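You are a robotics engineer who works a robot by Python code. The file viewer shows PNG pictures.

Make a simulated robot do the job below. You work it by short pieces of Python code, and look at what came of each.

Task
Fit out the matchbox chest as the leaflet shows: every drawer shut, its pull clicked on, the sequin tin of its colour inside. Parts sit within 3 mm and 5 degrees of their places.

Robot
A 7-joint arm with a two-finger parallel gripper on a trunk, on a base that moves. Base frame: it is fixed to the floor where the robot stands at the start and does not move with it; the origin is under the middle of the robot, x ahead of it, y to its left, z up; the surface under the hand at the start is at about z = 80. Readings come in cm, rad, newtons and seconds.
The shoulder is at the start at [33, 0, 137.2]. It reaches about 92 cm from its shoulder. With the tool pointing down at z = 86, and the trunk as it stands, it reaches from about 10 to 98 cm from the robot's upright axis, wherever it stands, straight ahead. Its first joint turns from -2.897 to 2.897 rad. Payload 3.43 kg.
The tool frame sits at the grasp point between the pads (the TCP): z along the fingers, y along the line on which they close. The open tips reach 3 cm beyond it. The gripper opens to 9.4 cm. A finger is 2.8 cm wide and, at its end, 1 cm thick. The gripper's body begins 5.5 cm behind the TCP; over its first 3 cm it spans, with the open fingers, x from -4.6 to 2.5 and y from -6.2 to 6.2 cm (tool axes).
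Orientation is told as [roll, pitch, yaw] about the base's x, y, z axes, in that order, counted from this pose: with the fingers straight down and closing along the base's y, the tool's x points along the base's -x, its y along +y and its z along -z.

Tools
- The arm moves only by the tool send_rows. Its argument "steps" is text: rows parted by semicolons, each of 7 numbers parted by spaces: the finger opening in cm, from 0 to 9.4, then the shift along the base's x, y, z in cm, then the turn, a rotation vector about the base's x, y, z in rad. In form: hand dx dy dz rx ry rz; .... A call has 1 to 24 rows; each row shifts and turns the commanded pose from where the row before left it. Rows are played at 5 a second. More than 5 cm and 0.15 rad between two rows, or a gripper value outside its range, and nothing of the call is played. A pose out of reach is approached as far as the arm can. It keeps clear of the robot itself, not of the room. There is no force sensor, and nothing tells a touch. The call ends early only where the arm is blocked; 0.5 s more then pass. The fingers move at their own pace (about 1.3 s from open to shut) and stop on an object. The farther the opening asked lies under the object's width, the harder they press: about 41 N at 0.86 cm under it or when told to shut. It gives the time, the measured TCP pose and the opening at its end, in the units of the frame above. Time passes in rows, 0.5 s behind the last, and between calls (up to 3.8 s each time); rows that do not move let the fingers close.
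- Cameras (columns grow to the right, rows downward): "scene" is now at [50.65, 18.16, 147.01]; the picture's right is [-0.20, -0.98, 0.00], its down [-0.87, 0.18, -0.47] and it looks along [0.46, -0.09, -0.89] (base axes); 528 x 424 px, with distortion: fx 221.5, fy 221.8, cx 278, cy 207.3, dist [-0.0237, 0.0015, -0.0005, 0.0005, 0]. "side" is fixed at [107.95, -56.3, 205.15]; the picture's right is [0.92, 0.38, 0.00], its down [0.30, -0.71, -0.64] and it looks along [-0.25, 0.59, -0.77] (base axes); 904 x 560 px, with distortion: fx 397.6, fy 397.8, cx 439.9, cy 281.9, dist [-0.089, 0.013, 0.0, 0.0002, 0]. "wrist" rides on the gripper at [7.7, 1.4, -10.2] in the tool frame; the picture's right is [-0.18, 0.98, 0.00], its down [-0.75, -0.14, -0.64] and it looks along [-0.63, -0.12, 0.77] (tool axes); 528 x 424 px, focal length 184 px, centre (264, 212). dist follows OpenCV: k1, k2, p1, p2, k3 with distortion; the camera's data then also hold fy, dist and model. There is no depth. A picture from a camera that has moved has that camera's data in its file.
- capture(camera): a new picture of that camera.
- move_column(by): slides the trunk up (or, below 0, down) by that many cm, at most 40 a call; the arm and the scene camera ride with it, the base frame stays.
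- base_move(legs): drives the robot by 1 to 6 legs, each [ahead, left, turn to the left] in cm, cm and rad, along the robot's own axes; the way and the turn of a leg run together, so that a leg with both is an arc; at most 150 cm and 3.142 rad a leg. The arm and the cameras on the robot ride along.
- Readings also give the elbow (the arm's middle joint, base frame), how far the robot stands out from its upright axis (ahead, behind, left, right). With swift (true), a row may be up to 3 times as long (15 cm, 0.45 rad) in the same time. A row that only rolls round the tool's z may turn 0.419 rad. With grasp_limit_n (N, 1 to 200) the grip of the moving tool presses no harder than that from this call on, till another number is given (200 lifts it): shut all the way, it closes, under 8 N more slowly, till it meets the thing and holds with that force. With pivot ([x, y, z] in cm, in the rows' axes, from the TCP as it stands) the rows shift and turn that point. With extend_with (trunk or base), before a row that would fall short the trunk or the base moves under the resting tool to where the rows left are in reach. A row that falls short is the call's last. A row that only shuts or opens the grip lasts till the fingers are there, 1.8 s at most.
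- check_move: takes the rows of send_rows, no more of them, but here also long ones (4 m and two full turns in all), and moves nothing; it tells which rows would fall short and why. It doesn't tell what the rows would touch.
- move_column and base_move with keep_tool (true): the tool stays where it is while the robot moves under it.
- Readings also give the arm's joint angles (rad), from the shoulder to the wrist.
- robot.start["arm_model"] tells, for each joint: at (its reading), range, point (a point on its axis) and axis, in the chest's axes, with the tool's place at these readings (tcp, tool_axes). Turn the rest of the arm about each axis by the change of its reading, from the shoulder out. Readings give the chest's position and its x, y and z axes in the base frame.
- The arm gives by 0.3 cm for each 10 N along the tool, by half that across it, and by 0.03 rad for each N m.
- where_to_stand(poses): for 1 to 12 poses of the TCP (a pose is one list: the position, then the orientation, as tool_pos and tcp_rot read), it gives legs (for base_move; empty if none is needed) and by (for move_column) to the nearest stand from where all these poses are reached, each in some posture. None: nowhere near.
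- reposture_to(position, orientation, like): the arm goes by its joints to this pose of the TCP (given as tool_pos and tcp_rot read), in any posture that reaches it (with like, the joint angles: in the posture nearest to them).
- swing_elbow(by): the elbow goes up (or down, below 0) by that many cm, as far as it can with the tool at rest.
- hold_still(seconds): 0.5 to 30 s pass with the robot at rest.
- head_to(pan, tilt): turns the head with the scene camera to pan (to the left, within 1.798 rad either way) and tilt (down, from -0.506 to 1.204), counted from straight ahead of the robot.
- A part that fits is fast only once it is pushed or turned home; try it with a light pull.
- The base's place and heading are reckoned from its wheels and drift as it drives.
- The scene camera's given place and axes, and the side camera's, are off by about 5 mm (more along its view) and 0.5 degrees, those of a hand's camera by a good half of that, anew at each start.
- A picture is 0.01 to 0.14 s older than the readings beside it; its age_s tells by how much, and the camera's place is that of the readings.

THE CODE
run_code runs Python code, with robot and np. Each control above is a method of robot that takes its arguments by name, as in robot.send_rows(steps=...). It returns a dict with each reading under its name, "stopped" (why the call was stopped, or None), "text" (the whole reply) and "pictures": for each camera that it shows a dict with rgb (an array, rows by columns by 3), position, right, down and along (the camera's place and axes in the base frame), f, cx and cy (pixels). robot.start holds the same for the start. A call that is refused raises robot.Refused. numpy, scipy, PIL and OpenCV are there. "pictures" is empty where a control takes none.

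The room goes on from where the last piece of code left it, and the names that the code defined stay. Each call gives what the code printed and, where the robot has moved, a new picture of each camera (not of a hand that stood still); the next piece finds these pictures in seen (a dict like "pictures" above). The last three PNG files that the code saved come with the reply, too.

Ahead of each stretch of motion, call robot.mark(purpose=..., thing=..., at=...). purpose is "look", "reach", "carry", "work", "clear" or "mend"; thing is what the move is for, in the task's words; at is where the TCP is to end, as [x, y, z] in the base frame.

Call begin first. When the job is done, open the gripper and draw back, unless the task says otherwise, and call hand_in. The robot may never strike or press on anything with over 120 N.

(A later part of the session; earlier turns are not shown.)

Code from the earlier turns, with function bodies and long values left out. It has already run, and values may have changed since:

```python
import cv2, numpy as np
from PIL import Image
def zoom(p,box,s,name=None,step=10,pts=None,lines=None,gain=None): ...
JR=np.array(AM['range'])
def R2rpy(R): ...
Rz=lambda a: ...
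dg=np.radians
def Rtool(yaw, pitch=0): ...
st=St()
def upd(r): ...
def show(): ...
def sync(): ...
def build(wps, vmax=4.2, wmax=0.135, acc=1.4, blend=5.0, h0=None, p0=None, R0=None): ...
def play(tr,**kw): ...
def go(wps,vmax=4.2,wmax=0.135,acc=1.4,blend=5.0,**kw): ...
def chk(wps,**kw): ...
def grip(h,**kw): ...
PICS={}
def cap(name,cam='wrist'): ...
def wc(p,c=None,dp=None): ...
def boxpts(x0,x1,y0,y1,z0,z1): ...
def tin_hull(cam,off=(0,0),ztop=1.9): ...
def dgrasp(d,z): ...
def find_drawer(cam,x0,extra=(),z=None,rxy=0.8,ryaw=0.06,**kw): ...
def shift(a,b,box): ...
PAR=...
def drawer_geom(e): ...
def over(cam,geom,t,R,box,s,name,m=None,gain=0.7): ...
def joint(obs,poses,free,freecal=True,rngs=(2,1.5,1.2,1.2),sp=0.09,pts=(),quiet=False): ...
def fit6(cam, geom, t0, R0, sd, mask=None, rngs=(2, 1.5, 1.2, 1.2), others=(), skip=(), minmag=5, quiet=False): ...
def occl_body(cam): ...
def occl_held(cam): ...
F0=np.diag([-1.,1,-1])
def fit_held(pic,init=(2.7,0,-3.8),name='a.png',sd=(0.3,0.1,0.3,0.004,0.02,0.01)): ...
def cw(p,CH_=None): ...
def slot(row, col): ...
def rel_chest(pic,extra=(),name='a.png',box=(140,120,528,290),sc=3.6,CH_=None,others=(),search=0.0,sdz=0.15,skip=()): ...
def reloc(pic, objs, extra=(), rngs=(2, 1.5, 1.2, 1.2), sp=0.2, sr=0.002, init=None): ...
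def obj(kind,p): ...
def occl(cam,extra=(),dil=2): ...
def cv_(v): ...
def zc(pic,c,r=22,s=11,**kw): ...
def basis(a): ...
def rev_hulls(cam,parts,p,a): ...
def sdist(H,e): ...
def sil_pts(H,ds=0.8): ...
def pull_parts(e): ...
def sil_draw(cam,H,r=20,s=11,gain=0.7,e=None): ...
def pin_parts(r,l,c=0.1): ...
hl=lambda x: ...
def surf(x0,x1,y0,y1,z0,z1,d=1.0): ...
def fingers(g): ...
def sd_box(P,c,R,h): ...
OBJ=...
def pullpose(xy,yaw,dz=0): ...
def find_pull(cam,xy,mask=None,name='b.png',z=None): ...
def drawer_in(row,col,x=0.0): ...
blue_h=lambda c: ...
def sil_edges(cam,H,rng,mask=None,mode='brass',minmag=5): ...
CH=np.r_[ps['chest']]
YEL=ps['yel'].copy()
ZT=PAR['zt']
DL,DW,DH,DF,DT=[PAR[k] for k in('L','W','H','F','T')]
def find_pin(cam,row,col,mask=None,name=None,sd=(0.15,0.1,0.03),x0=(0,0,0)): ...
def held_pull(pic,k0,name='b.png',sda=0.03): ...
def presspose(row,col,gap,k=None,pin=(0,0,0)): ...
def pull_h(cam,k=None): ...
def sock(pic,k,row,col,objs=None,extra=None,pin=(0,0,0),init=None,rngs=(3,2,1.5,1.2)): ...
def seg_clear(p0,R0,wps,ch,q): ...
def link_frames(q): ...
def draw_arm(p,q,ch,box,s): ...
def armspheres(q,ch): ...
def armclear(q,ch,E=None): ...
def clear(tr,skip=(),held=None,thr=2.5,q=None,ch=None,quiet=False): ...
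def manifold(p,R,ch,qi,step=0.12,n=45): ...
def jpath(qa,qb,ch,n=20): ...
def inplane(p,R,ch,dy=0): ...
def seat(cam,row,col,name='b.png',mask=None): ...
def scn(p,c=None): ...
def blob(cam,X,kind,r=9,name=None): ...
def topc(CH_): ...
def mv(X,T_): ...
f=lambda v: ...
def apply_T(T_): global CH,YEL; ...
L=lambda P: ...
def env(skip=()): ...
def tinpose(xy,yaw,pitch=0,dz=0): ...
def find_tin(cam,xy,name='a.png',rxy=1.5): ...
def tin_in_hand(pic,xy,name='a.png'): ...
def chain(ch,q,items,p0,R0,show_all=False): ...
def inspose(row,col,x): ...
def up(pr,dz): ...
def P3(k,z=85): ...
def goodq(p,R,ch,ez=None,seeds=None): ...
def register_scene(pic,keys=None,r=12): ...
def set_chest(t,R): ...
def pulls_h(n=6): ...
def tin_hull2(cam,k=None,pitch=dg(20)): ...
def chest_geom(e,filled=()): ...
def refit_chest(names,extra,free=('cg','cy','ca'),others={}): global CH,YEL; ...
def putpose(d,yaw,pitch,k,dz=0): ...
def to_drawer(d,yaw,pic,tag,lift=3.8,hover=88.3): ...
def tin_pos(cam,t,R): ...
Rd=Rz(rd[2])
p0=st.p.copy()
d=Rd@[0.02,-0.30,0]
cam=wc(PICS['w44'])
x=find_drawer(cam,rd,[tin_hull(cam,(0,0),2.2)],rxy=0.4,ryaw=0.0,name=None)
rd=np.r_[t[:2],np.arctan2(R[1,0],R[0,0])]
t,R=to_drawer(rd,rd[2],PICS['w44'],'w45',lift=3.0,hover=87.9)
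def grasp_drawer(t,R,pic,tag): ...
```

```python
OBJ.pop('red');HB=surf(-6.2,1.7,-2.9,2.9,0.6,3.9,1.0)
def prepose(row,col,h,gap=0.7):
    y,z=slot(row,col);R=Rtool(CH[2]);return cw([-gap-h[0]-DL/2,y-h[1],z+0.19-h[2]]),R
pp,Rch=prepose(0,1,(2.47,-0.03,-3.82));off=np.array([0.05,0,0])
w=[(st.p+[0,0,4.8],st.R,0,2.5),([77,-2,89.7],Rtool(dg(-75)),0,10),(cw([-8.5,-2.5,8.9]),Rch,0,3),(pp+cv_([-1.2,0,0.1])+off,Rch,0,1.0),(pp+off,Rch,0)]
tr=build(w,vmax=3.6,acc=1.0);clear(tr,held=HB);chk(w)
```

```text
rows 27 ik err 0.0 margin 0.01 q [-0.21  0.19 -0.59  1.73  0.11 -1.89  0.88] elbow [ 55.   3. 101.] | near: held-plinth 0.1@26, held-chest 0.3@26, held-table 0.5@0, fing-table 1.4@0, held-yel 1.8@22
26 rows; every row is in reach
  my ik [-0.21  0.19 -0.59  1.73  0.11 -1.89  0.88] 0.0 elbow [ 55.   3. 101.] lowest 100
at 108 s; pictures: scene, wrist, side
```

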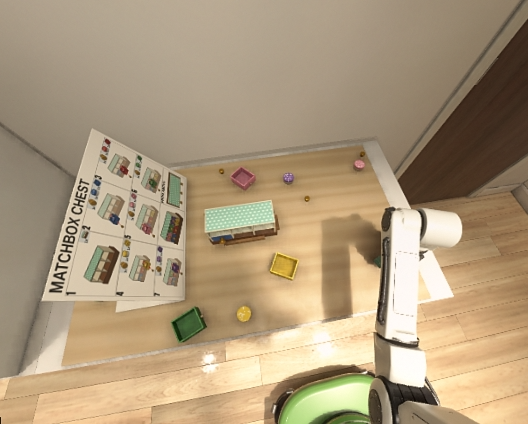

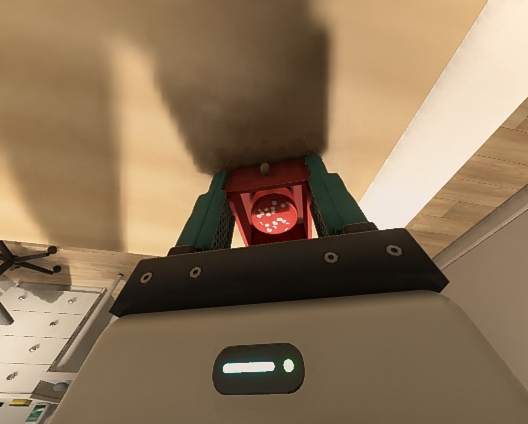

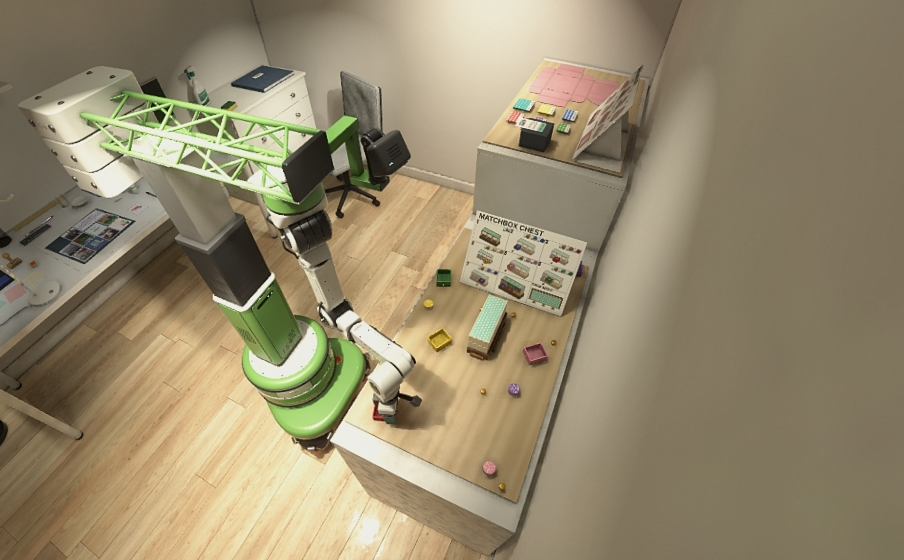

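```python
robot.mark(purpose='carry',thing='red drawer',at=list(cw([-1.75,0,slot(0,1)[1]+4.0])))
tr=build(w,vmax=3.8,wmax=0.145,acc=1.1);print(len(tr));play(tr)
cap('w47');cam=wc(PICS['w47'])
hr=fit_held(PICS['w47'],(2.47,0,-3.82),name='b.png')
def held_h(cam): return [boxpts(-6.4,1.0,-2.95,2.95,0.5,3.95)@cam['tR'].T+cam['tp']]
tp,Rr=reloc(PICS['w47'],[obj('c',CH),obj('d',YEL)],lambda c:held_h(c)+pulls_h(1),rngs=(3,2,1.5,1.2),sp=0.15)
over(wc(PICS['w47']),*obj('c',CH),(130,170,430,300),5,'a.png',occl(cam,held_h(cam)))
def back_off(tp,Rr,h,row,col):
    y,z=slot(row,col);b=tp+Rr@F0@(h[0]+h[1]@[DL/2,0,0])-[0,y,z];f=tp+Rr@F0@(h[0]+h[1]@[-DL/2,0,0])-[0,y,z];print('  back',b,'front',f);return b,f
b,f=back_off(tp,Rr,hr,0,1)
```

```text
25
t 113.5 stop None tcp [82.41 21.95 87.47] rpy [-0.001, 0.004, -0.058] gap 5.75 err [ 0.094 -0.233 -0.063] [-0.001  0.004  0.001] 
  q [-0.202  0.194 -0.607  1.731  0.119 -1.89   0.88 ] elbow [55.01, 3.08, 101.26] chest [ 45.57  -0.92 137.09] base [12.58, -0.52, -0.02]
  fit6 d [ 0.012 -0.033 -0.053] [ 0.043  0.261 -0.329] sd [0.021 0.012 0.029] [0.217 0.233 0.225] n 147 med 0.14
  held [ 2.482 -0.033 -3.873] [ 0.043  0.261 -0.329] back bottom [ 5.868 -0.052 -3.888] front bottom [-0.905 -0.013 -3.857]
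  reloc [-0.025  0.009  0.028] [-0.062  0.003  0.108] sd [0.011 0.011 0.021] [(22, 0.08), (313, 0.1)]
  tcp in chest [-6.464 -0.102  6.868] rpy [ 0.035  0.144 -0.027]
  back [-0.605 -0.155  0.081] front [-7.378 -0.113  0.129]
at 114 s; pictures: scene, wrist, side, b.png, a.png
```

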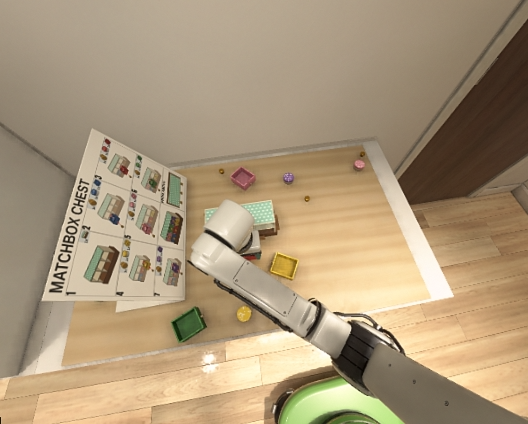

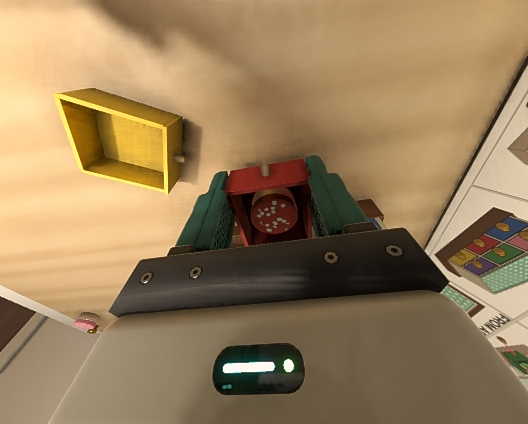

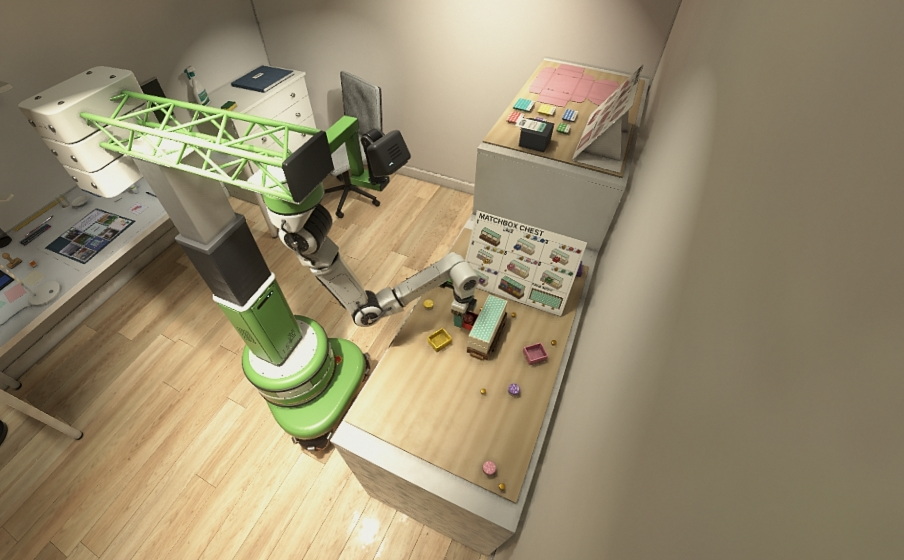

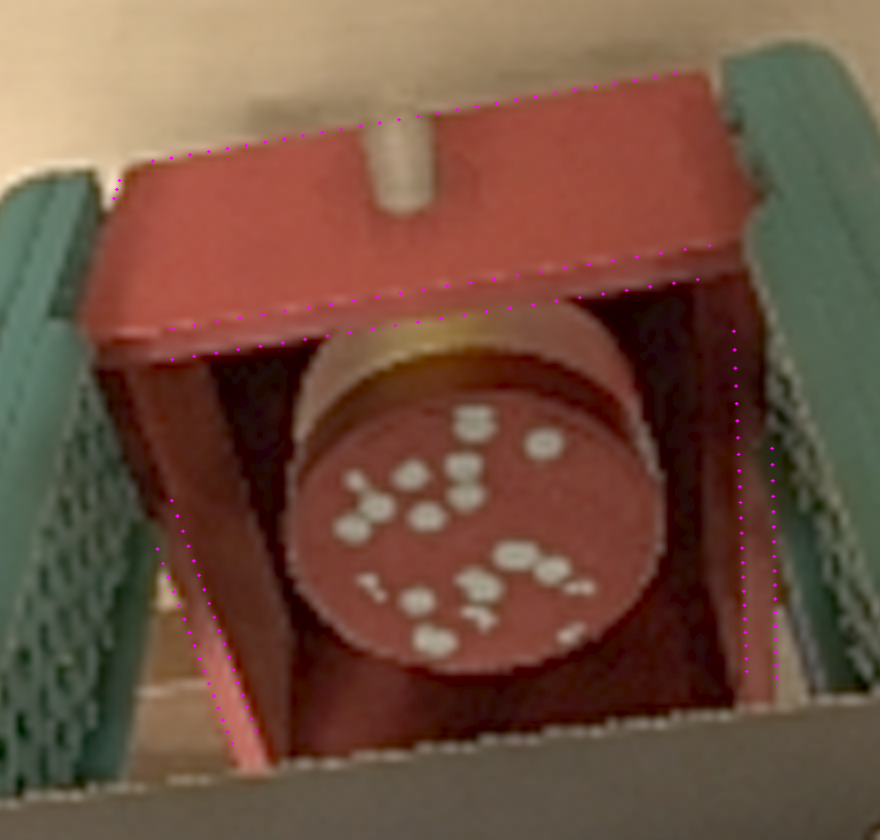

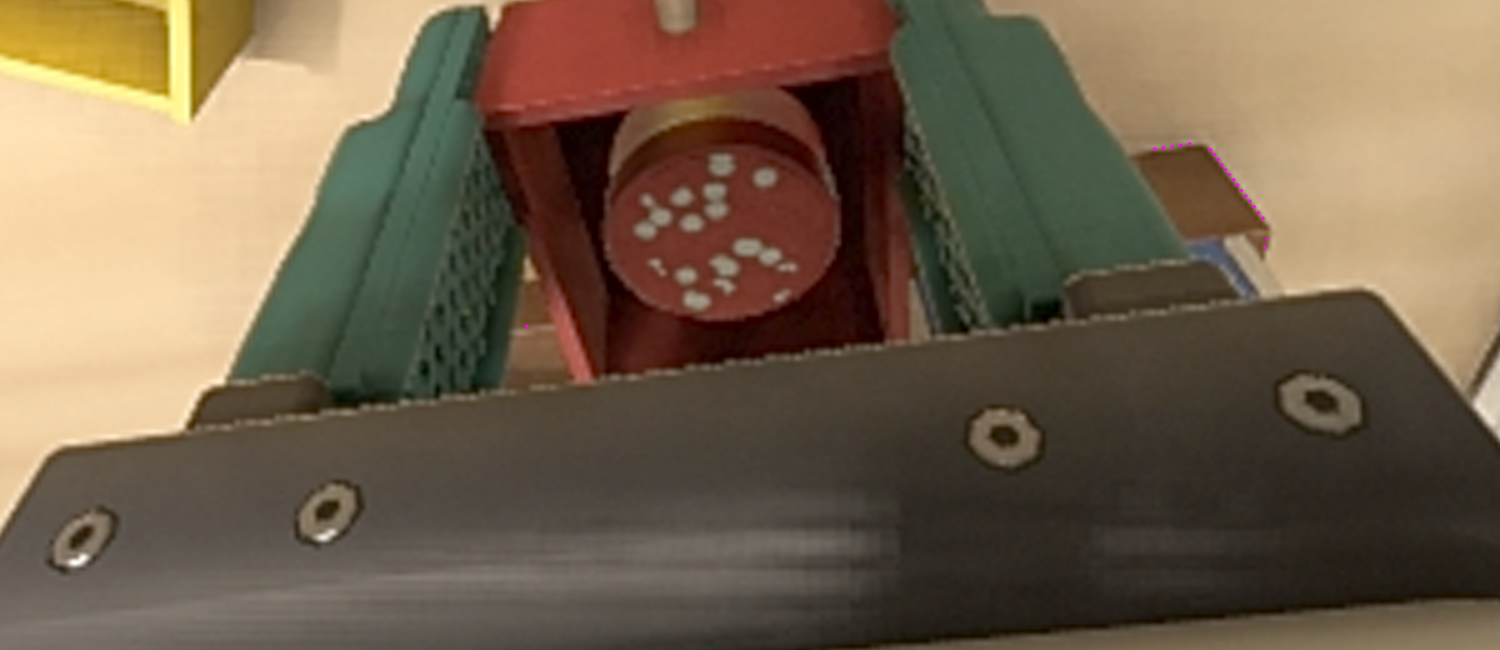

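```python
def feed(b,f,dz_aim=0.18,inx=0.42):
    a=-(b[1]-f[1])/DL;Rn_=Rz(a)@st.R;dy=-(b[1]+a*5.9);dz=dz_aim-b[2];p0=st.p.copy();L=inx-b[0];print('  dy',round(dy,3),'dz',round(dz,3),'yaw',round(np.degrees(a),2))
    play([(0,p0+cv_([x,dy,dz]),Rn_) for x in(0.12*L,0.4*L,0.72*L,L)])
feed(b,f,0.16)
cap('w48');cam=wc(PICS['w48'])
print('drawer shift px',shift(PICS['w47'],PICS['w48'],(250,168,285,195)))
tp,Rr=reloc(PICS['w48'],[obj('c',CH),obj('d',YEL)],lambda c:held_h(c)+pulls_h(1),sp=0.15,init=PICS['w47']['dp'])
b,f=back_off(tp,Rr,hr,0,1)
```

```text
dy 0.118 dz 0.079 yaw 0.36
t 114.7 stop None tcp [83.42 22.24 87.76] rpy [-0.001, 0.004, -0.05] gap 5.75 err [ 0.074 -0.001  0.148] [-0.001  0.004  0.002] 
  q [-0.202  0.222 -0.604  1.703  0.134 -1.887  0.869] elbow [56.51, 2.97, 101.53] chest [ 45.58  -0.92 137.09] base [12.58, -0.52, -0.02]
drawer shift px (array([34.01,  8.66], dtype=float32), 0.636)
  reloc [-0.053 -0.03  -0.089] [-0.04  -0.016  0.038] sd [0.01  0.01  0.016] [(40, 0.2), (309, 0.11)]
  tcp in chest [-5.436  0.069  6.979] rpy [-0.021  0.236  0.445]
  back [0.416 0.06  0.183] front [-6.357  0.047  0.242]
at 115 s; pictures: scene, wrist, side
```

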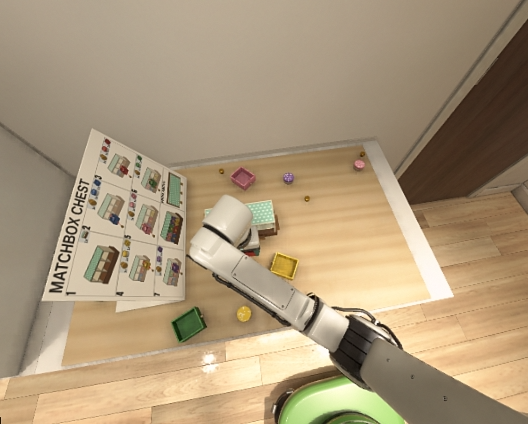

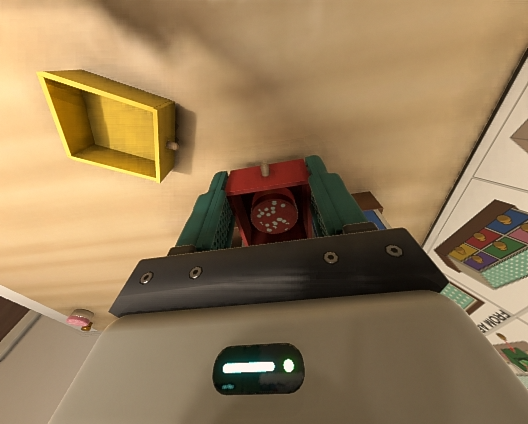

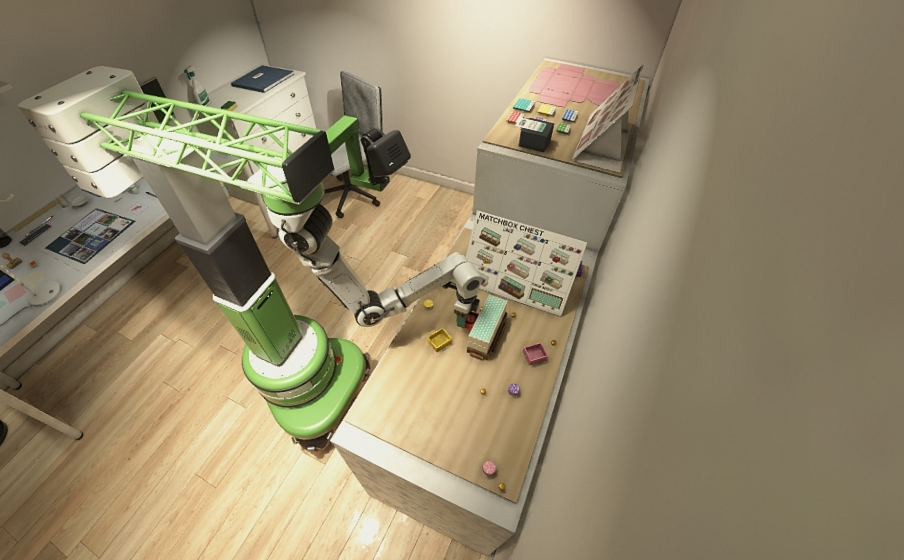

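```python
import inspect
cap('s48','scene');cap('d48','side')
Image.fromarray(PICS['w48']['rgb']).resize((1056,848),Image.LANCZOS).save('a.png')
Image.fromarray(PICS['s48']['rgb']).resize((1056,848),Image.LANCZOS).save('b.png')
Image.fromarray(PICS['d48']['rgb']).save('c.png')
```

```text
at 115 s; pictures: a.png, b.png, c.png
```

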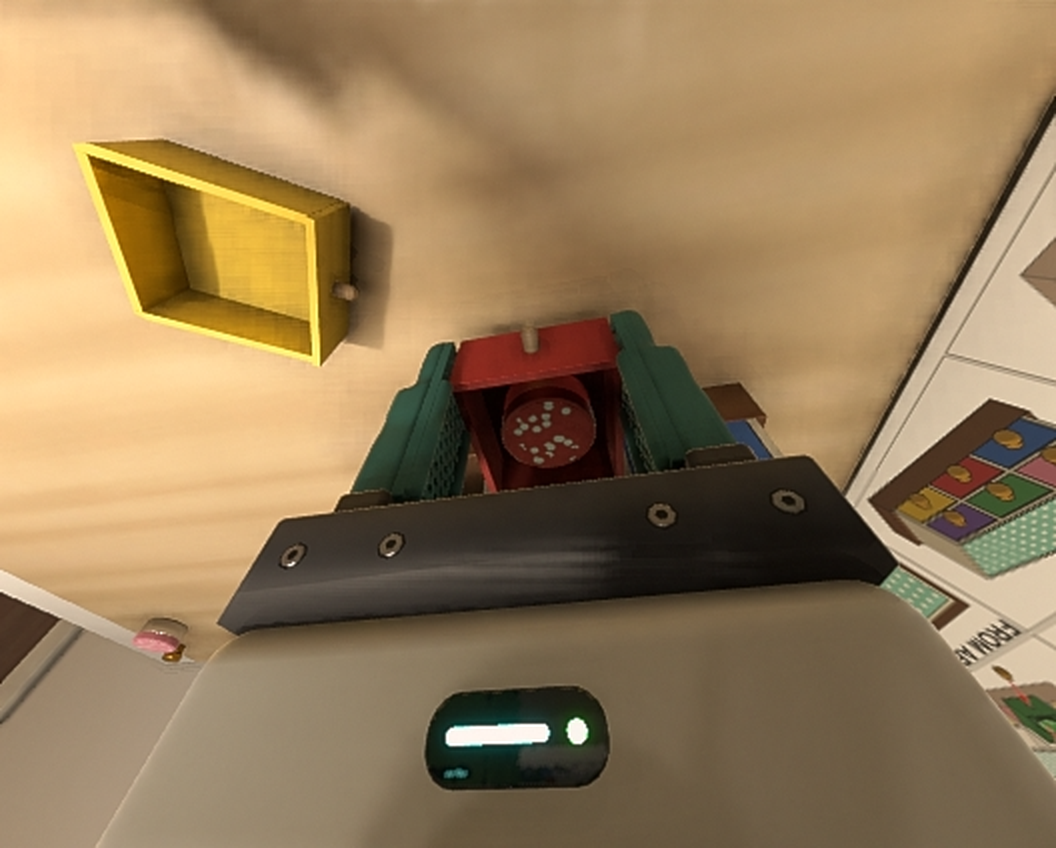

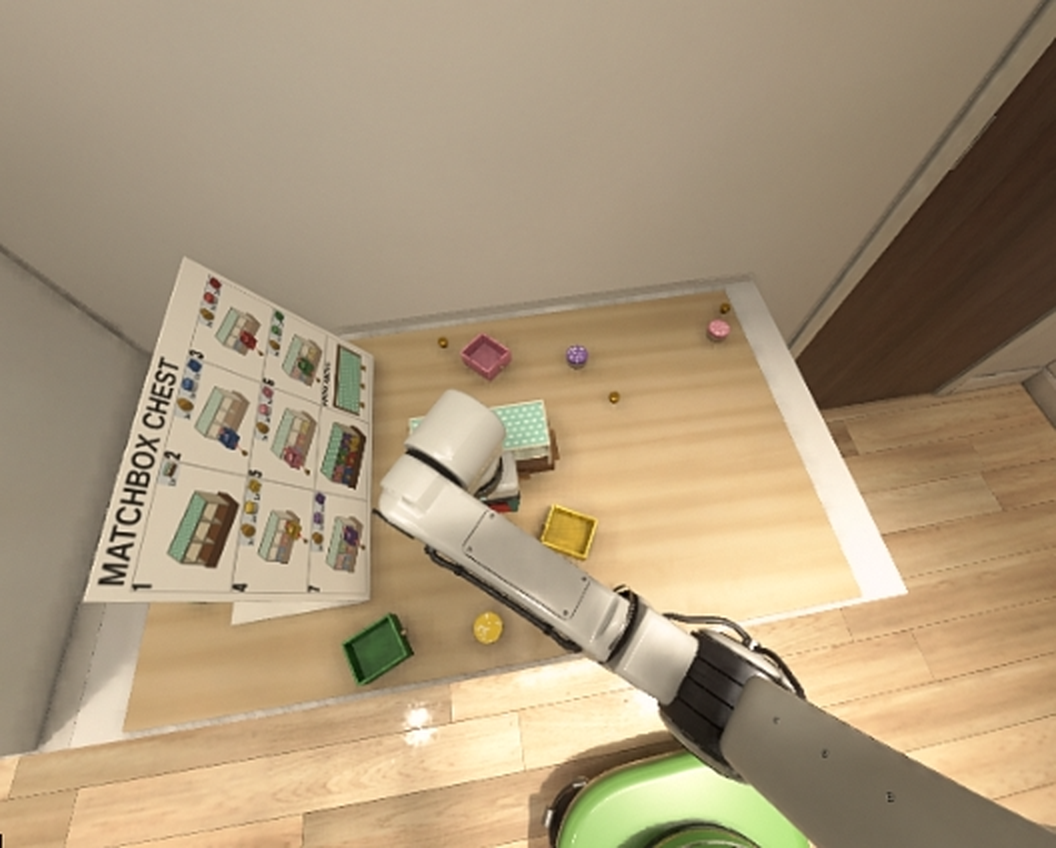

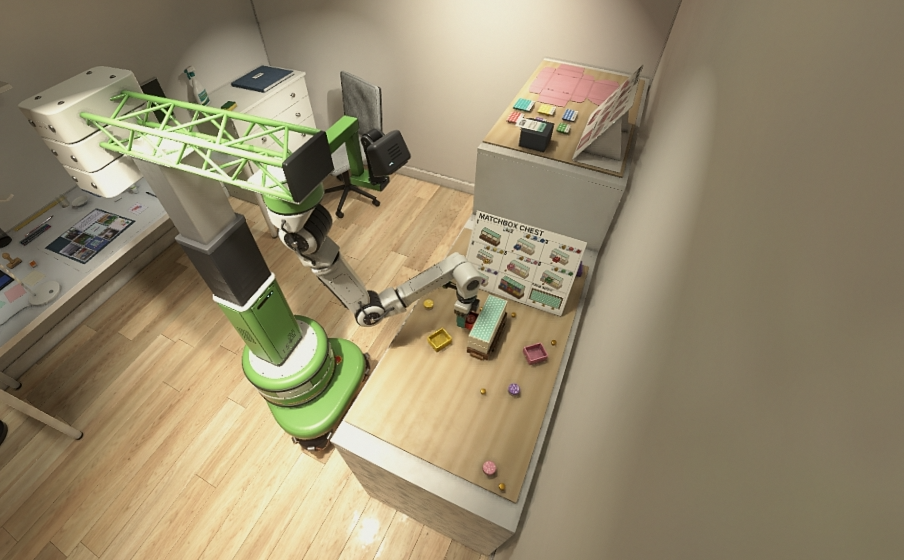

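```python
print(st.p,st.hand)
tg=st.p+cv_([3.68,-0.05,-0.03])
robot.mark(purpose='carry',thing='red drawer',at=[round(float(v),1) for v in tg])
go([(tg,st.R,0)],vmax=0.8,acc=0.5)
cap('w49');h49=fit_held(PICS['w49'],hr[0],name='a.png')
tp,Rr=reloc(PICS['w49'],[obj('c',CH),obj('d',YEL)],lambda c:held_h(c)+pulls_h(1))
b,f=back_off(tp,Rr,h49,0,1)
```

```text
[83.346 22.241 87.612] 0
t 116.5 stop None tcp [86.99 21.87 87.69] rpy [-0.001, 0.004, -0.05] gap 5.75 err [-0.027 -0.106  0.108] [-0.001  0.004  0.002] 
  q [-0.155  0.309 -0.641  1.604  0.194 -1.852  0.859] elbow [59.47, 3.05, 102.84] chest [ 45.57  -0.92 137.06] base [12.58, -0.52, -0.02]
  fit6 d [-0.004 -0.005  0.02 ] [ 0.032 -0.103 -0.249] sd [0.023 0.013 0.042] [0.217 0.262 0.238] n 125 med 0.18
  held [ 2.478 -0.038 -3.852] [ 0.032 -0.103 -0.249] back bottom [ 5.864 -0.053 -3.846] front bottom [-0.909 -0.023 -3.858]
  reloc [ 0.013  0.032 -0.028] [ 0.046  0.015 -0.022] sd [0.005 0.006 0.006] [(287, 0.24), (249, 0.19)]
  tcp in chest [-1.786  0.014  6.942] rpy [0.027 0.174 0.43 ]
  back [4.066 0.007 0.194] front [-2.707 -0.015  0.202]
at 116 s; pictures: scene, wrist, side, a.png
```

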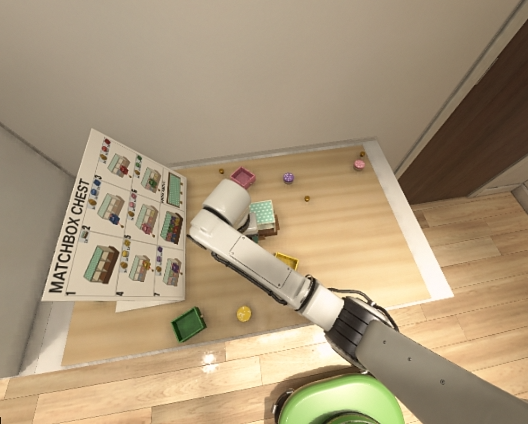

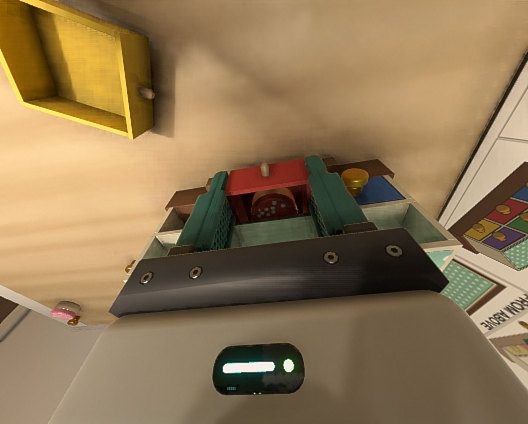

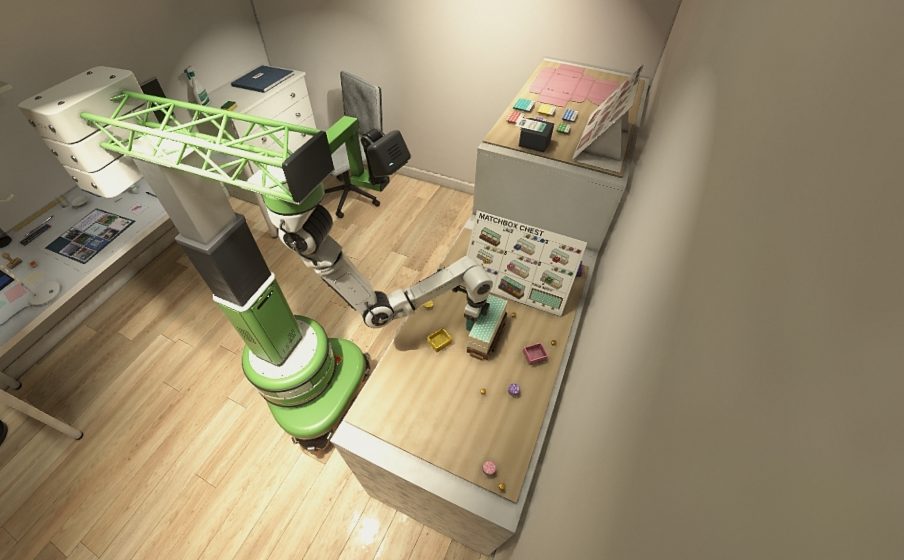

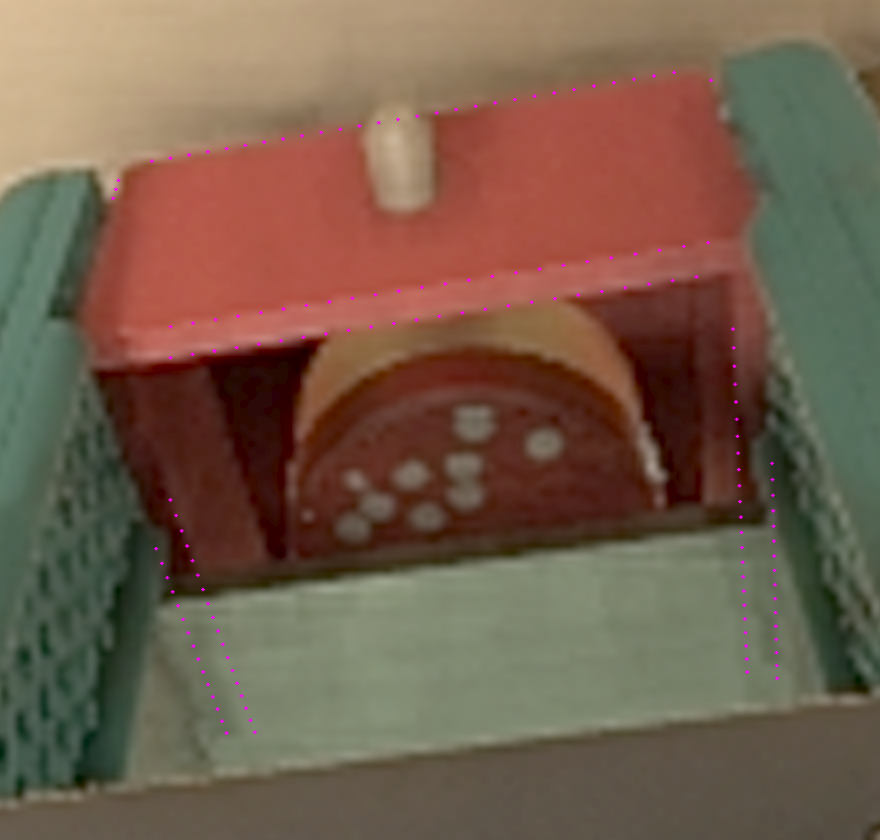

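```python
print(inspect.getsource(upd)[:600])
p0=st.p.copy();R=st.R.copy()
robot.mark(purpose='work',thing='red drawer',at=[round(float(v),1) for v in p0+cv_([0.1,0,-0.12])])
P=lambda x,z=-0.12:p0+cv_([x,0,z])
play([(0,P(0),R),(6.5,P(0),R)]+[(6.5,P(x),R) for x in(-0.5,-1.5,-2.4,-2.75)]+[(2.6,P(-2.75),R)]+[(2.6,P(x),R) for x in(-2.45,-1.9,-1.3,-0.75,-0.3,-0.05)])
cap('w50');
fh=lambda c:pulls_h(1)
tp,Rr=reloc(PICS['w50'],[obj('c',CH),obj('d',YEL)],fh)
cam=wc(PICS['w50']);t,R_=fit6(cam,drawer_geom(PAR),*drawer_in(0,1,-0.2),[.3,.05,.02,.001,.001,.003],others=[(chest_geom(PAR)[1],np.r_[CH[:2],ZT],Rz(CH[2]))],rngs=(2.5,1.5,1.2))
print(Rz(CH[2]).T@(t-drawer_in(0,1)[0]))
over(cam,drawer_geom(PAR),t,R_,(190,140,370,260),5,'a.png')
```

```text
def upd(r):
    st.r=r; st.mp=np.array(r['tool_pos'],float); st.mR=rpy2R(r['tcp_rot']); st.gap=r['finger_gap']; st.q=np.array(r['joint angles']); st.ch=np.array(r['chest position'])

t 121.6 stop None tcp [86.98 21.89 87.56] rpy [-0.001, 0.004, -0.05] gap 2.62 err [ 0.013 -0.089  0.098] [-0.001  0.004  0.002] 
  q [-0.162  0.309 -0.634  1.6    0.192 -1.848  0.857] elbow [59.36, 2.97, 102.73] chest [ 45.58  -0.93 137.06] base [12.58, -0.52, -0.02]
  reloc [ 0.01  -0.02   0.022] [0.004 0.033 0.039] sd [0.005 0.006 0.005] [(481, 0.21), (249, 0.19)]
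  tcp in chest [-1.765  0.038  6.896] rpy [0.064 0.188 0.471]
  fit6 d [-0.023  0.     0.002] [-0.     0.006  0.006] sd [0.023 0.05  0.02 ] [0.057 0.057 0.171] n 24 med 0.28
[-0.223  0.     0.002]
at 122 s; pictures: scene, wrist, side, a.png
```

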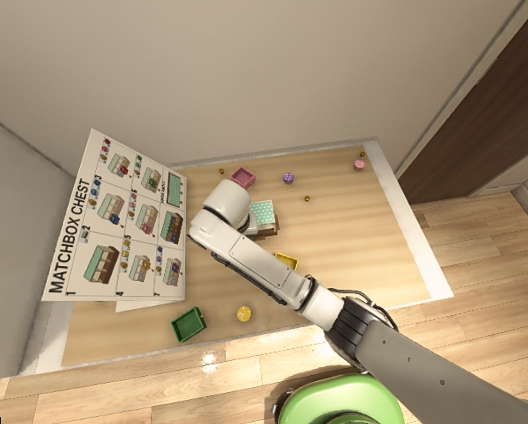

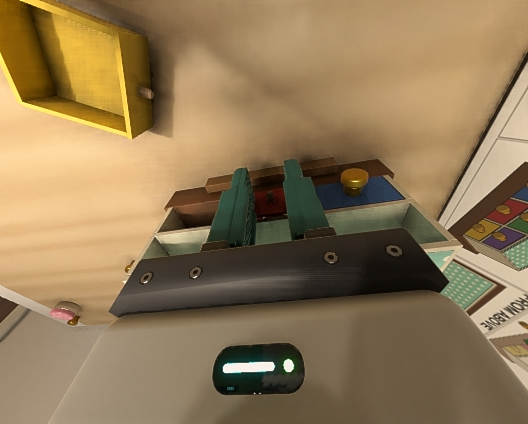

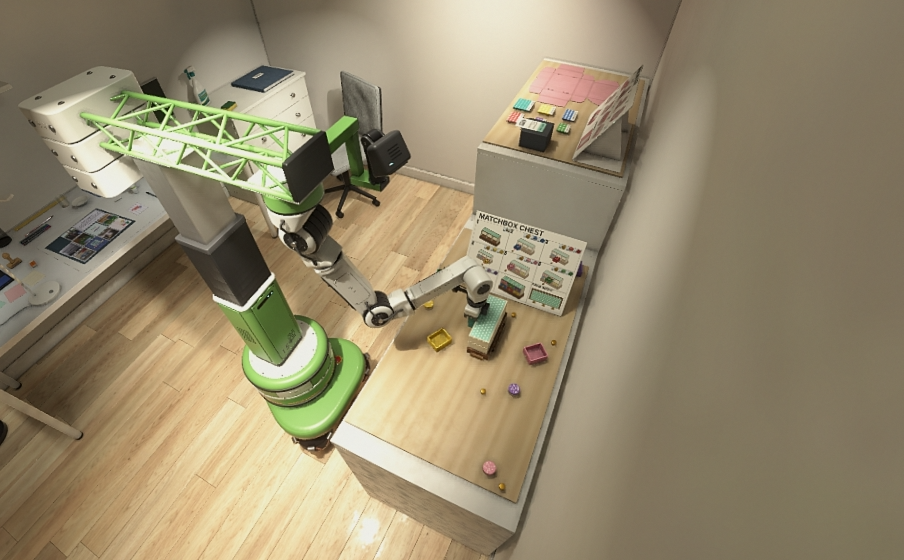

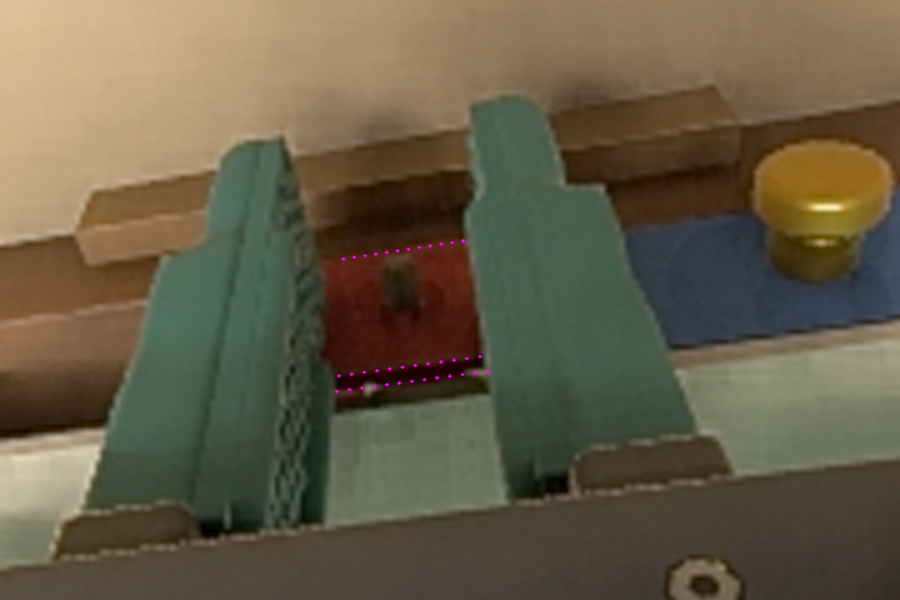

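```python
print(JR.T)
pB,RB=pullpose(OBJ['B'][1],dg(175),2.5)
qB=goodq(pB,RB,st.ch);print(pB,qB)
for off in([-3,0,2],[-4,-4,2.5],[-4,-8,3],[-3,-10,3]):
    p=st.p+cv_(off);tr=build([(st.p+cv_([-2,0,0.3]),st.R,2.6,1.5),(p,st.R,3.5)]);q=clear(tr);jpath(q,qB,st.ch)
```

```text
[[-2.862 -1.152 -2.566  0.035 -2.862 -2.007 -3.002]
 [ 2.862  2.164  2.566  2.566  2.862  2.007  3.002]]
[97.171 -0.945 86.605] [ 1.425  0.244 -1.866  1.675 -0.234 -0.949 -2.452]
  rows 4 ik err 0.0 margin 0.08 q [-0.14  0.25 -0.65  1.73  0.16 -1.93  0.89] elbow [ 57.   3. 102.] | near: fing-chest 0.9@0, fing-plinth 1.0@0, body-chest 2.0@0, arm-chest 6.3@0
  joint path near: [(('fing', 'chest'), np.float64(-3.6)), (('body', 'chest'), np.float64(-0.2)), (('fing', 'plinth'), np.float64(-0.2)), (('fing', 'B'), np.float64(0.8)), (('fing', 'table'), np.float64(1.9))]
[[84.0, 22.0, 89.0], [88.0, 19.0, 89.0], [92.0, 15.0, 88.0], [94.0, 10.0, 88.0], [96.0, 7.0, 87.0], [97.0, 3.0, 87.0], [97.0, -0.0, 87.0]]
  rows 5 ik err 0.0 margin 0.03 q [-0.07  0.17 -0.64  1.84  0.11 -1.97  0.79] elbow [ 55.   2. 101.] | near: fing-chest 1.0@0, fing-plinth 1.1@0, body-chest 2.0@0, arm-chest 6.4@0
  joint path near: [(('fing', 'chest'), np.float64(-2.5)), (('body', 'chest'), np.float64(0.6)), (('fing', 'plinth'), np.float64(0.9)), (('fing', 'B'), np.float64(1.1)), (('fing', 'table'), np.float64(2.5))]
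[[83.0, 18.0, 90.0], [87.0, 16.0, 89.0], [91.0, 13.0, 89.0], [93.0, 10.0, 89.0], [96.0, 6.0, 88.0], [97.0, 3.0, 88.0], [97.0, -0.0, 87.0]]
  rows 6 ik err 0.0 margin 0.01 q [ 0.01  0.12 -0.61  1.9   0.08 -2.    0.68] elbow [ 53.   1. 101.] | near: fing-chest 1.0@0, fing-plinth 1.1@0, body-chest 2.0@0, arm-chest 6.4@0
  joint path near: [(('fing', 'chest'), np.float64(-1.5)), (('body', 'chest'), np.float64(1.2)), (('fing', 'B'), np.float64(1.4)), (('fing', 'plinth'), np.float64(1.8)), (('fing', 'table'), np.float64(2.8))]
[[83.0, 14.0, 90.0], [87.0, 13.0, 90.0], [90.0, 10.0, 90.0], [93.0, 8.0, 89.0], [95.0, 5.0, 89.0], [97.0, 2.0, 88.0], [97.0, -0.0, 87.0]]
  rows 6 ik err 0.0 margin 0.01 q [ 0.04  0.12 -0.59  1.9   0.07 -2.    0.62] elbow [ 53.   1. 101.] | near: fing-plinth 1.1@0, fing-chest 1.2@0, body-chest 2.1@0, arm-chest 6.4@0
  joint path near: [(('fing', 'chest'), np.float64(-0.9)), (('fing', 'B'), np.float64(1.5)), (('body', 'chest'), np.float64(1.6)), (('fing', 'plinth'), np.float64(2.2)), (('fing', 'table'), np.float64(2.8))]
[[83.0, 12.0, 90.0], [87.0, 11.0, 90.0], [91.0, 9.0, 90.0], [94.0, 6.0, 89.0], [96.0, 4.0, 89.0], [97.0, 2.0, 88.0], [97.0, -0.0, 87.0]]
at 122 s; pictures: none, as the robot has not moved
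```

```python
for yw in(175,190,205):
  pB,RB=pullpose(OBJ['B'][1],dg(yw),3.0)
  for ez in(110,):
    qB=goodq(pB,RB,st.ch,ez=ez);print(yw,pB,qB)
    for off,pt,y2 in(([-2,-3,8],25,-15),([-1,-6,8.5],25,-30),([-3,-12,5],25,-40)):
        p=st.p+cv_(off);tr=build([(st.p+cv_([-2.2,0,1]),Rtool(CH[2],dg(3)),2.6,1.5),(p,Rtool(dg(y2),dg(pt)),3.5)]);q=clear(tr);jpath(q,qB,st.ch)
```

```text
175 [97.171 -0.945 87.105] [ 1.116  0.816 -2.17   1.708 -0.146 -0.999 -1.687]
  rows 7 ik err 0.0 margin 0.15 q [-0.13  0.12 -0.71  1.94 -0.32 -1.81  0.99] elbow [ 52.   2. 101.] | near: fing-chest 1.1@0, fing-plinth 1.4@0, body-chest 2.4@0
  joint path near: [(('body', 'chest'), np.float64(2.1)), (('fing', 'chest'), np.float64(2.4)), (('fing', 'B'), np.float64(2.4)), (('fing', 'table'), np.float64(3.3)), (('fing', 'ptin'), np.float64(5.8))]
[[85.0, 19.0, 95.0], [90.0, 21.0, 98.0], [94.0, 21.0, 101.0], [98.0, 19.0, 101.0], [100.0, 16.0, 99.0], [100.0, 10.0, 95.0], [99.0, 2.0, 89.0]]
  rows 8 ik err 0.0 margin 0.11 q [-0.14  0.14 -0.66  1.92 -0.35 -1.9   1.18] elbow [ 53.   2. 101.] | near: fing-chest 0.4@4, fing-plinth 1.4@0, body-chest 2.4@0
  joint path near: [(('fing', 'chest'), np.float64(2.0)), (('body', 'chest'), np.float64(2.4)), (('fing', 'B'), np.float64(2.4)), (('fing', 'table'), np.float64(3.3)), (('fing', 'ptin'), np.float64(5.8))]
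[[86.0, 16.0, 96.0], [91.0, 18.0, 99.0], [96.0, 19.0, 101.0], [99.0, 17.0, 101.0], [101.0, 14.0, 99.0], [101.0, 9.0, 95.0], [99.0, 2.0, 89.0]]
  rows 10 ik err 0.0 margin 0.14 q [-0.05  0.   -0.61  1.94 -0.44 -1.82  1.22] elbow [ 49.   1. 100.] | near: fing-chest 1.0@0, fing-plinth 1.3@0, body-chest 2.3@0
  joint path near: [(('fing', 'chest'), np.float64(0.0)), (('fing', 'B'), np.float64(2.4)), (('body', 'chest'), np.float64(2.4)), (('fing', 'table'), np.float64(3.3)), (('fing', 'yel'), np.float64(5.7))]
[[83.0, 10.0, 92.0], [90.0, 14.0, 96.0], [95.0, 16.0, 99.0], [98.0, 16.0, 100.0], [100.0, 14.0, 99.0], [101.0, 9.0, 95.0], [99.0, 2.0, 89.0]]
190 [97.184 -1.24  87.105] [ 1.246  0.774 -2.14   1.724 -0.034 -0.772 -2.088]
  rows 7 ik err 0.0 margin 0.15 q [-0.13  0.12 -0.71  1.94 -0.32 -1.81  0.99] elbow [ 52.   2. 101.] | near: fing-chest 1.1@0, fing-plinth 1.4@0, body-chest 2.4@0
  joint path near: [(('fing', 'chest'), np.float64(2.4)), (('fing', 'B'), np.float64(2.4)), (('body', 'chest'), np.float64(2.6)), (('fing', 'table'), np.float64(3.3)), (('fing', 'ptin'), np.float64(6.3))]
[[85.0, 19.0, 95.0], [91.0, 21.0, 98.0], [96.0, 21.0, 100.0], [99.0, 19.0, 101.0], [101.0, 15.0, 99.0], [101.0, 9.0, 95.0], [99.0, 2.0, 89.0]]
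  rows 8 ik err 0.0 margin 0.11 q [-0.14  0.14 -0.66  1.92 -0.35 -1.9   1.18] elbow [ 53.   2. 101.] | near: fing-chest 0.4@4, fing-plinth 1.4@0, body-chest 2.4@0
  joint path near: [(('fing', 'chest'), np.float64(2.0)), (('fing', 'B'), np.float64(2.4)), (('body', 'chest'), np.float64(2.9)), (('fing', 'table'), np.float64(3.3)), (('fing', 'ptin'), np.float64(6.3))]
[[86.0, 16.0, 96.0], [92.0, 18.0, 99.0], [97.0, 18.0, 101.0], [100.0, 16.0, 101.0], [102.0, 13.0, 99.0], [102.0, 8.0, 95.0], [99.0, 1.0, 89.0]]
  rows 10 ik err 0.0 margin 0.14 q [-0.05  0.   -0.61  1.94 -0.44 -1.82  1.22] elbow [ 49.   1. 100.] | near: fing-chest 1.0@0, fing-plinth 1.3@0, body-chest 2.3@0
  joint path near: [(('fing', 'chest'), np.float64(-0.1)), (('fing', 'B'), np.float64(2.4)), (('body', 'chest'), np.float64(3.0)), (('fing', 'table'), np.float64(3.3)), (('fing', 'yel'), np.float64(5.7))]
[[83.0, 10.0, 92.0], [90.0, 14.0, 96.0], [96.0, 15.0, 99.0], [100.0, 15.0, 100.0], [102.0, 13.0, 99.0], [102.0, 8.0, 95.0], [99.0, 1.0, 89.0]]
205 [97.272 -1.522 87.105] [ 1.275  0.82  -2.117  1.73   0.244 -0.6   -2.489]
  rows 7 ik err 0.0 margin 0.15 q [-0.13  0.12 -0.71  1.94 -0.32 -1.81  0.99] elbow [ 52.   2. 101.] | near: fing-chest 1.1@0, fing-plinth 1.4@0, body-chest 2.4@0
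  joint path near: [(('fing', 'B'), np.float64(2.2)), (('fing', 'chest'), np.float64(2.4)), (('fing', 'table'), np.float64(3.3)), (('body', 'chest'), np.float64(3.6)), (('fing', 'ptin'), np.float64(5.6))]
[[85.0, 19.0, 95.0], [91.0, 21.0, 98.0], [96.0, 22.0, 100.0], [100.0, 20.0, 101.0], [102.0, 16.0, 99.0], [102.0, 10.0, 95.0], [99.0, 2.0, 89.0]]
  rows 8 ik err 0.0 margin 0.11 q [-0.14  0.14 -0.66  1.92 -0.35 -1.9   1.18] elbow [ 53.   2. 101.] | near: fing-chest 0.4@4, fing-plinth 1.4@0, body-chest 2.4@0
  joint path near: [(('fing', 'chest'), np.float64(2.0)), (('fing', 'B'), np.float64(2.2)), (('fing', 'table'), np.float64(3.3)), (('body', 'chest'), np.float64(3.9)), (('fing', 'ptin'), np.float64(5.6))]
[[86.0, 16.0, 96.0], [92.0, 18.0, 99.0], [97.0, 19.0, 101.0], [101.0, 18.0, 101.0], [103.0, 14.0, 99.0], [102.0, 9.0, 95.0], [99.0, 1.0, 89.0]]
  rows 10 ik err 0.0 margin 0.14 q [-0.05  0.   -0.61  1.94 -0.44 -1.82  1.22] elbow [ 49.   1. 100.] | near: fing-chest 1.0@0, fing-plinth 1.3@0, body-chest 2.3@0
  joint path near: [(('fing', 'chest'), np.float64(-0.1)), (('fing', 'B'), np.float64(2.2)), (('fing', 'table'), np.float64(3.3)), (('body', 'chest'), np.float64(3.9)), (('fing', 'ptin'), np.float64(5.6))]
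[[83.0, 10.0, 92.0], [91.0, 14.0, 96.0], [97.0, 16.0, 99.0], [101.0, 16.0, 100.0], [103.0, 14.0, 99.0], [102.0, 9.0, 95.0], [99.0, 1.0, 89.0]]
at 122 s; pictures: none, as the robot has not moved
```

```python
def mark(pu,th_,p): robot.mark(purpose=pu,thing=th_,at=[round(float(v),1) for v in p])
def repo(p,R,q):
    r=robot.reposture_to(position=[float(v) for v in p],orientation=[float(v) for v in R2rpy(R)],like=[float(v) for v in q]);upd(r);h=st.hand;sync();st.hand=h;print(r['stopped']);show();return r
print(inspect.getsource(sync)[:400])
pB,RB=pullpose(OBJ['B'][1],dg(190),4.5);qB=goodq(pB,RB,st.ch,ez=110)
mark('work','red drawer',st.p+cv_([0.2,0,0]))
play([(2.6,st.p+cv_([0.2,0,0]),st.R),(2.6,st.p+cv_([0.2,0,0]),st.R)])
mark('reach','pull for the red drawer',pB)
p=st.p+cv_([-2.4,-3,8.5])
go([(st.p+cv_([-2.4,0,1]),Rtool(CH[2],dg(3)),2.6,1.5),(p,Rtool(dg(-15),dg(25)),3.5)])
cap('w51');jpath(st.q,qB,st.ch)
```

```text
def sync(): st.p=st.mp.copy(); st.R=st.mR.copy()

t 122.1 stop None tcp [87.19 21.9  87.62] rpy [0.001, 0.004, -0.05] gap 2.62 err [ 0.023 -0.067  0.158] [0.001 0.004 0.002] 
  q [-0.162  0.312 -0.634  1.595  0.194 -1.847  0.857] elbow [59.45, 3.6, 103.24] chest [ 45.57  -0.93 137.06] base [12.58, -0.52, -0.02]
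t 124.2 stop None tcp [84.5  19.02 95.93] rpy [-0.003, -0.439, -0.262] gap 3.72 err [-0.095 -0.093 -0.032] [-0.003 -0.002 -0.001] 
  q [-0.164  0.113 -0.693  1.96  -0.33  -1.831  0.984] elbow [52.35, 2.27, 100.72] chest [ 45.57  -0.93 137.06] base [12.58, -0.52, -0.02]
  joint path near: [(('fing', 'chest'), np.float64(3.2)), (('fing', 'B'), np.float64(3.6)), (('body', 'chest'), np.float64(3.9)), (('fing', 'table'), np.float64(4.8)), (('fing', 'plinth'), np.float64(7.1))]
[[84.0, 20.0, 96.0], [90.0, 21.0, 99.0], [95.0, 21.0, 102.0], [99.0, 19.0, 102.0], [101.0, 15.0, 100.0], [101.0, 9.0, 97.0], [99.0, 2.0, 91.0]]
at 124 s; pictures: scene, wrist, side
```

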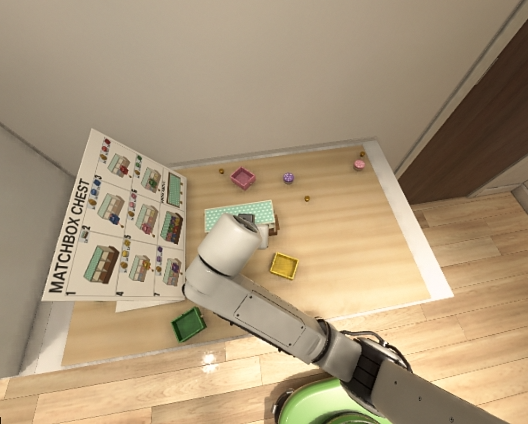

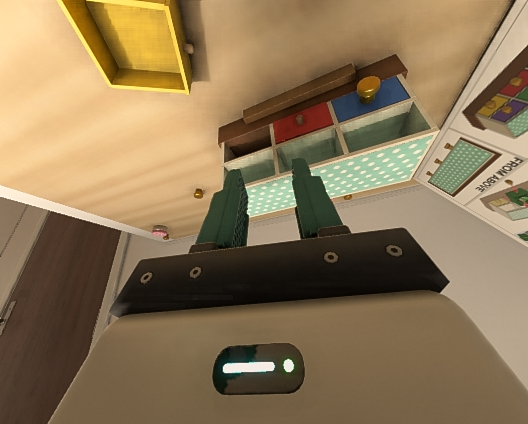

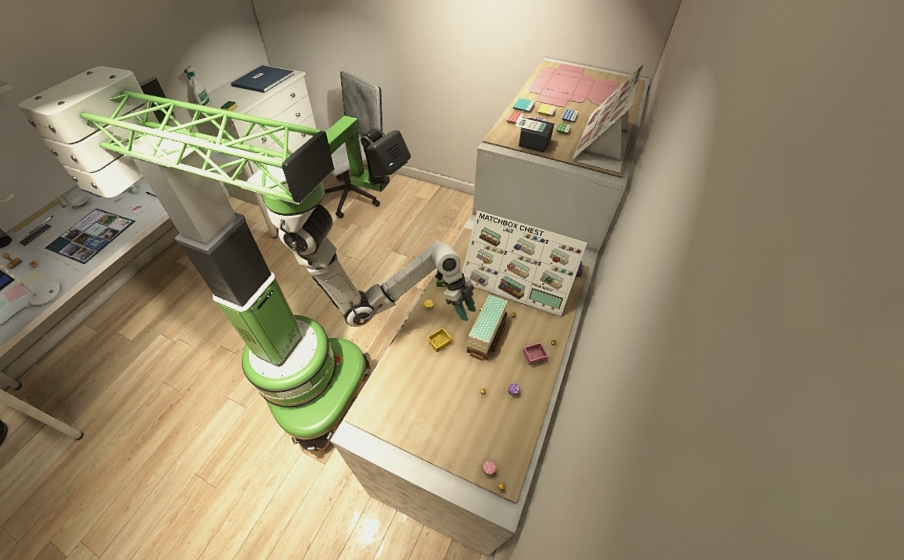

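```python
tp,Rr=reloc(PICS['w51'],[obj('c',CH),obj('d',YEL)],lambda c:pulls_h(1))
cam=wc(PICS['w51']);pinR=find_pin(cam,0,1,occl(cam),name='c.png')
repo(pB,RB,qB)
cap('w52');cam=wc(PICS['w52']);xB=find_pull(cam,OBJ['B'][1],occl(cam))
```

```text
reloc [ 0.011  0.012 -0.051] [-0.019 -0.031 -0.026] sd [0.011 0.011 0.005] [(992, 0.15), (222, 0.15)]
  tcp in chest [-4.137 -3.    15.213] rpy [ -0.132 -25.007 -11.596]
  pin offset [-0.071 -0.016 -0.003] n 34 med 0.23
Traceback (most recent call last):
  File "code98", line 4, in <module>
    repo(pB,RB,qB)
    ~~~~^^^^^^^^^^
  File "code97", line 4, in repo
    r=robot.reposture_to(position=[float(v) for v in p],orientation=[float(v) for v in R2rpy(R)],like=[float(v) for v in q]);upd(r);h=st.hand;sync();st.hand=h;print(r['stopped']);show();return r
Refused: it found no way there; nothing moved
at 124 s; pictures: scene, wrist, side, c.png
```

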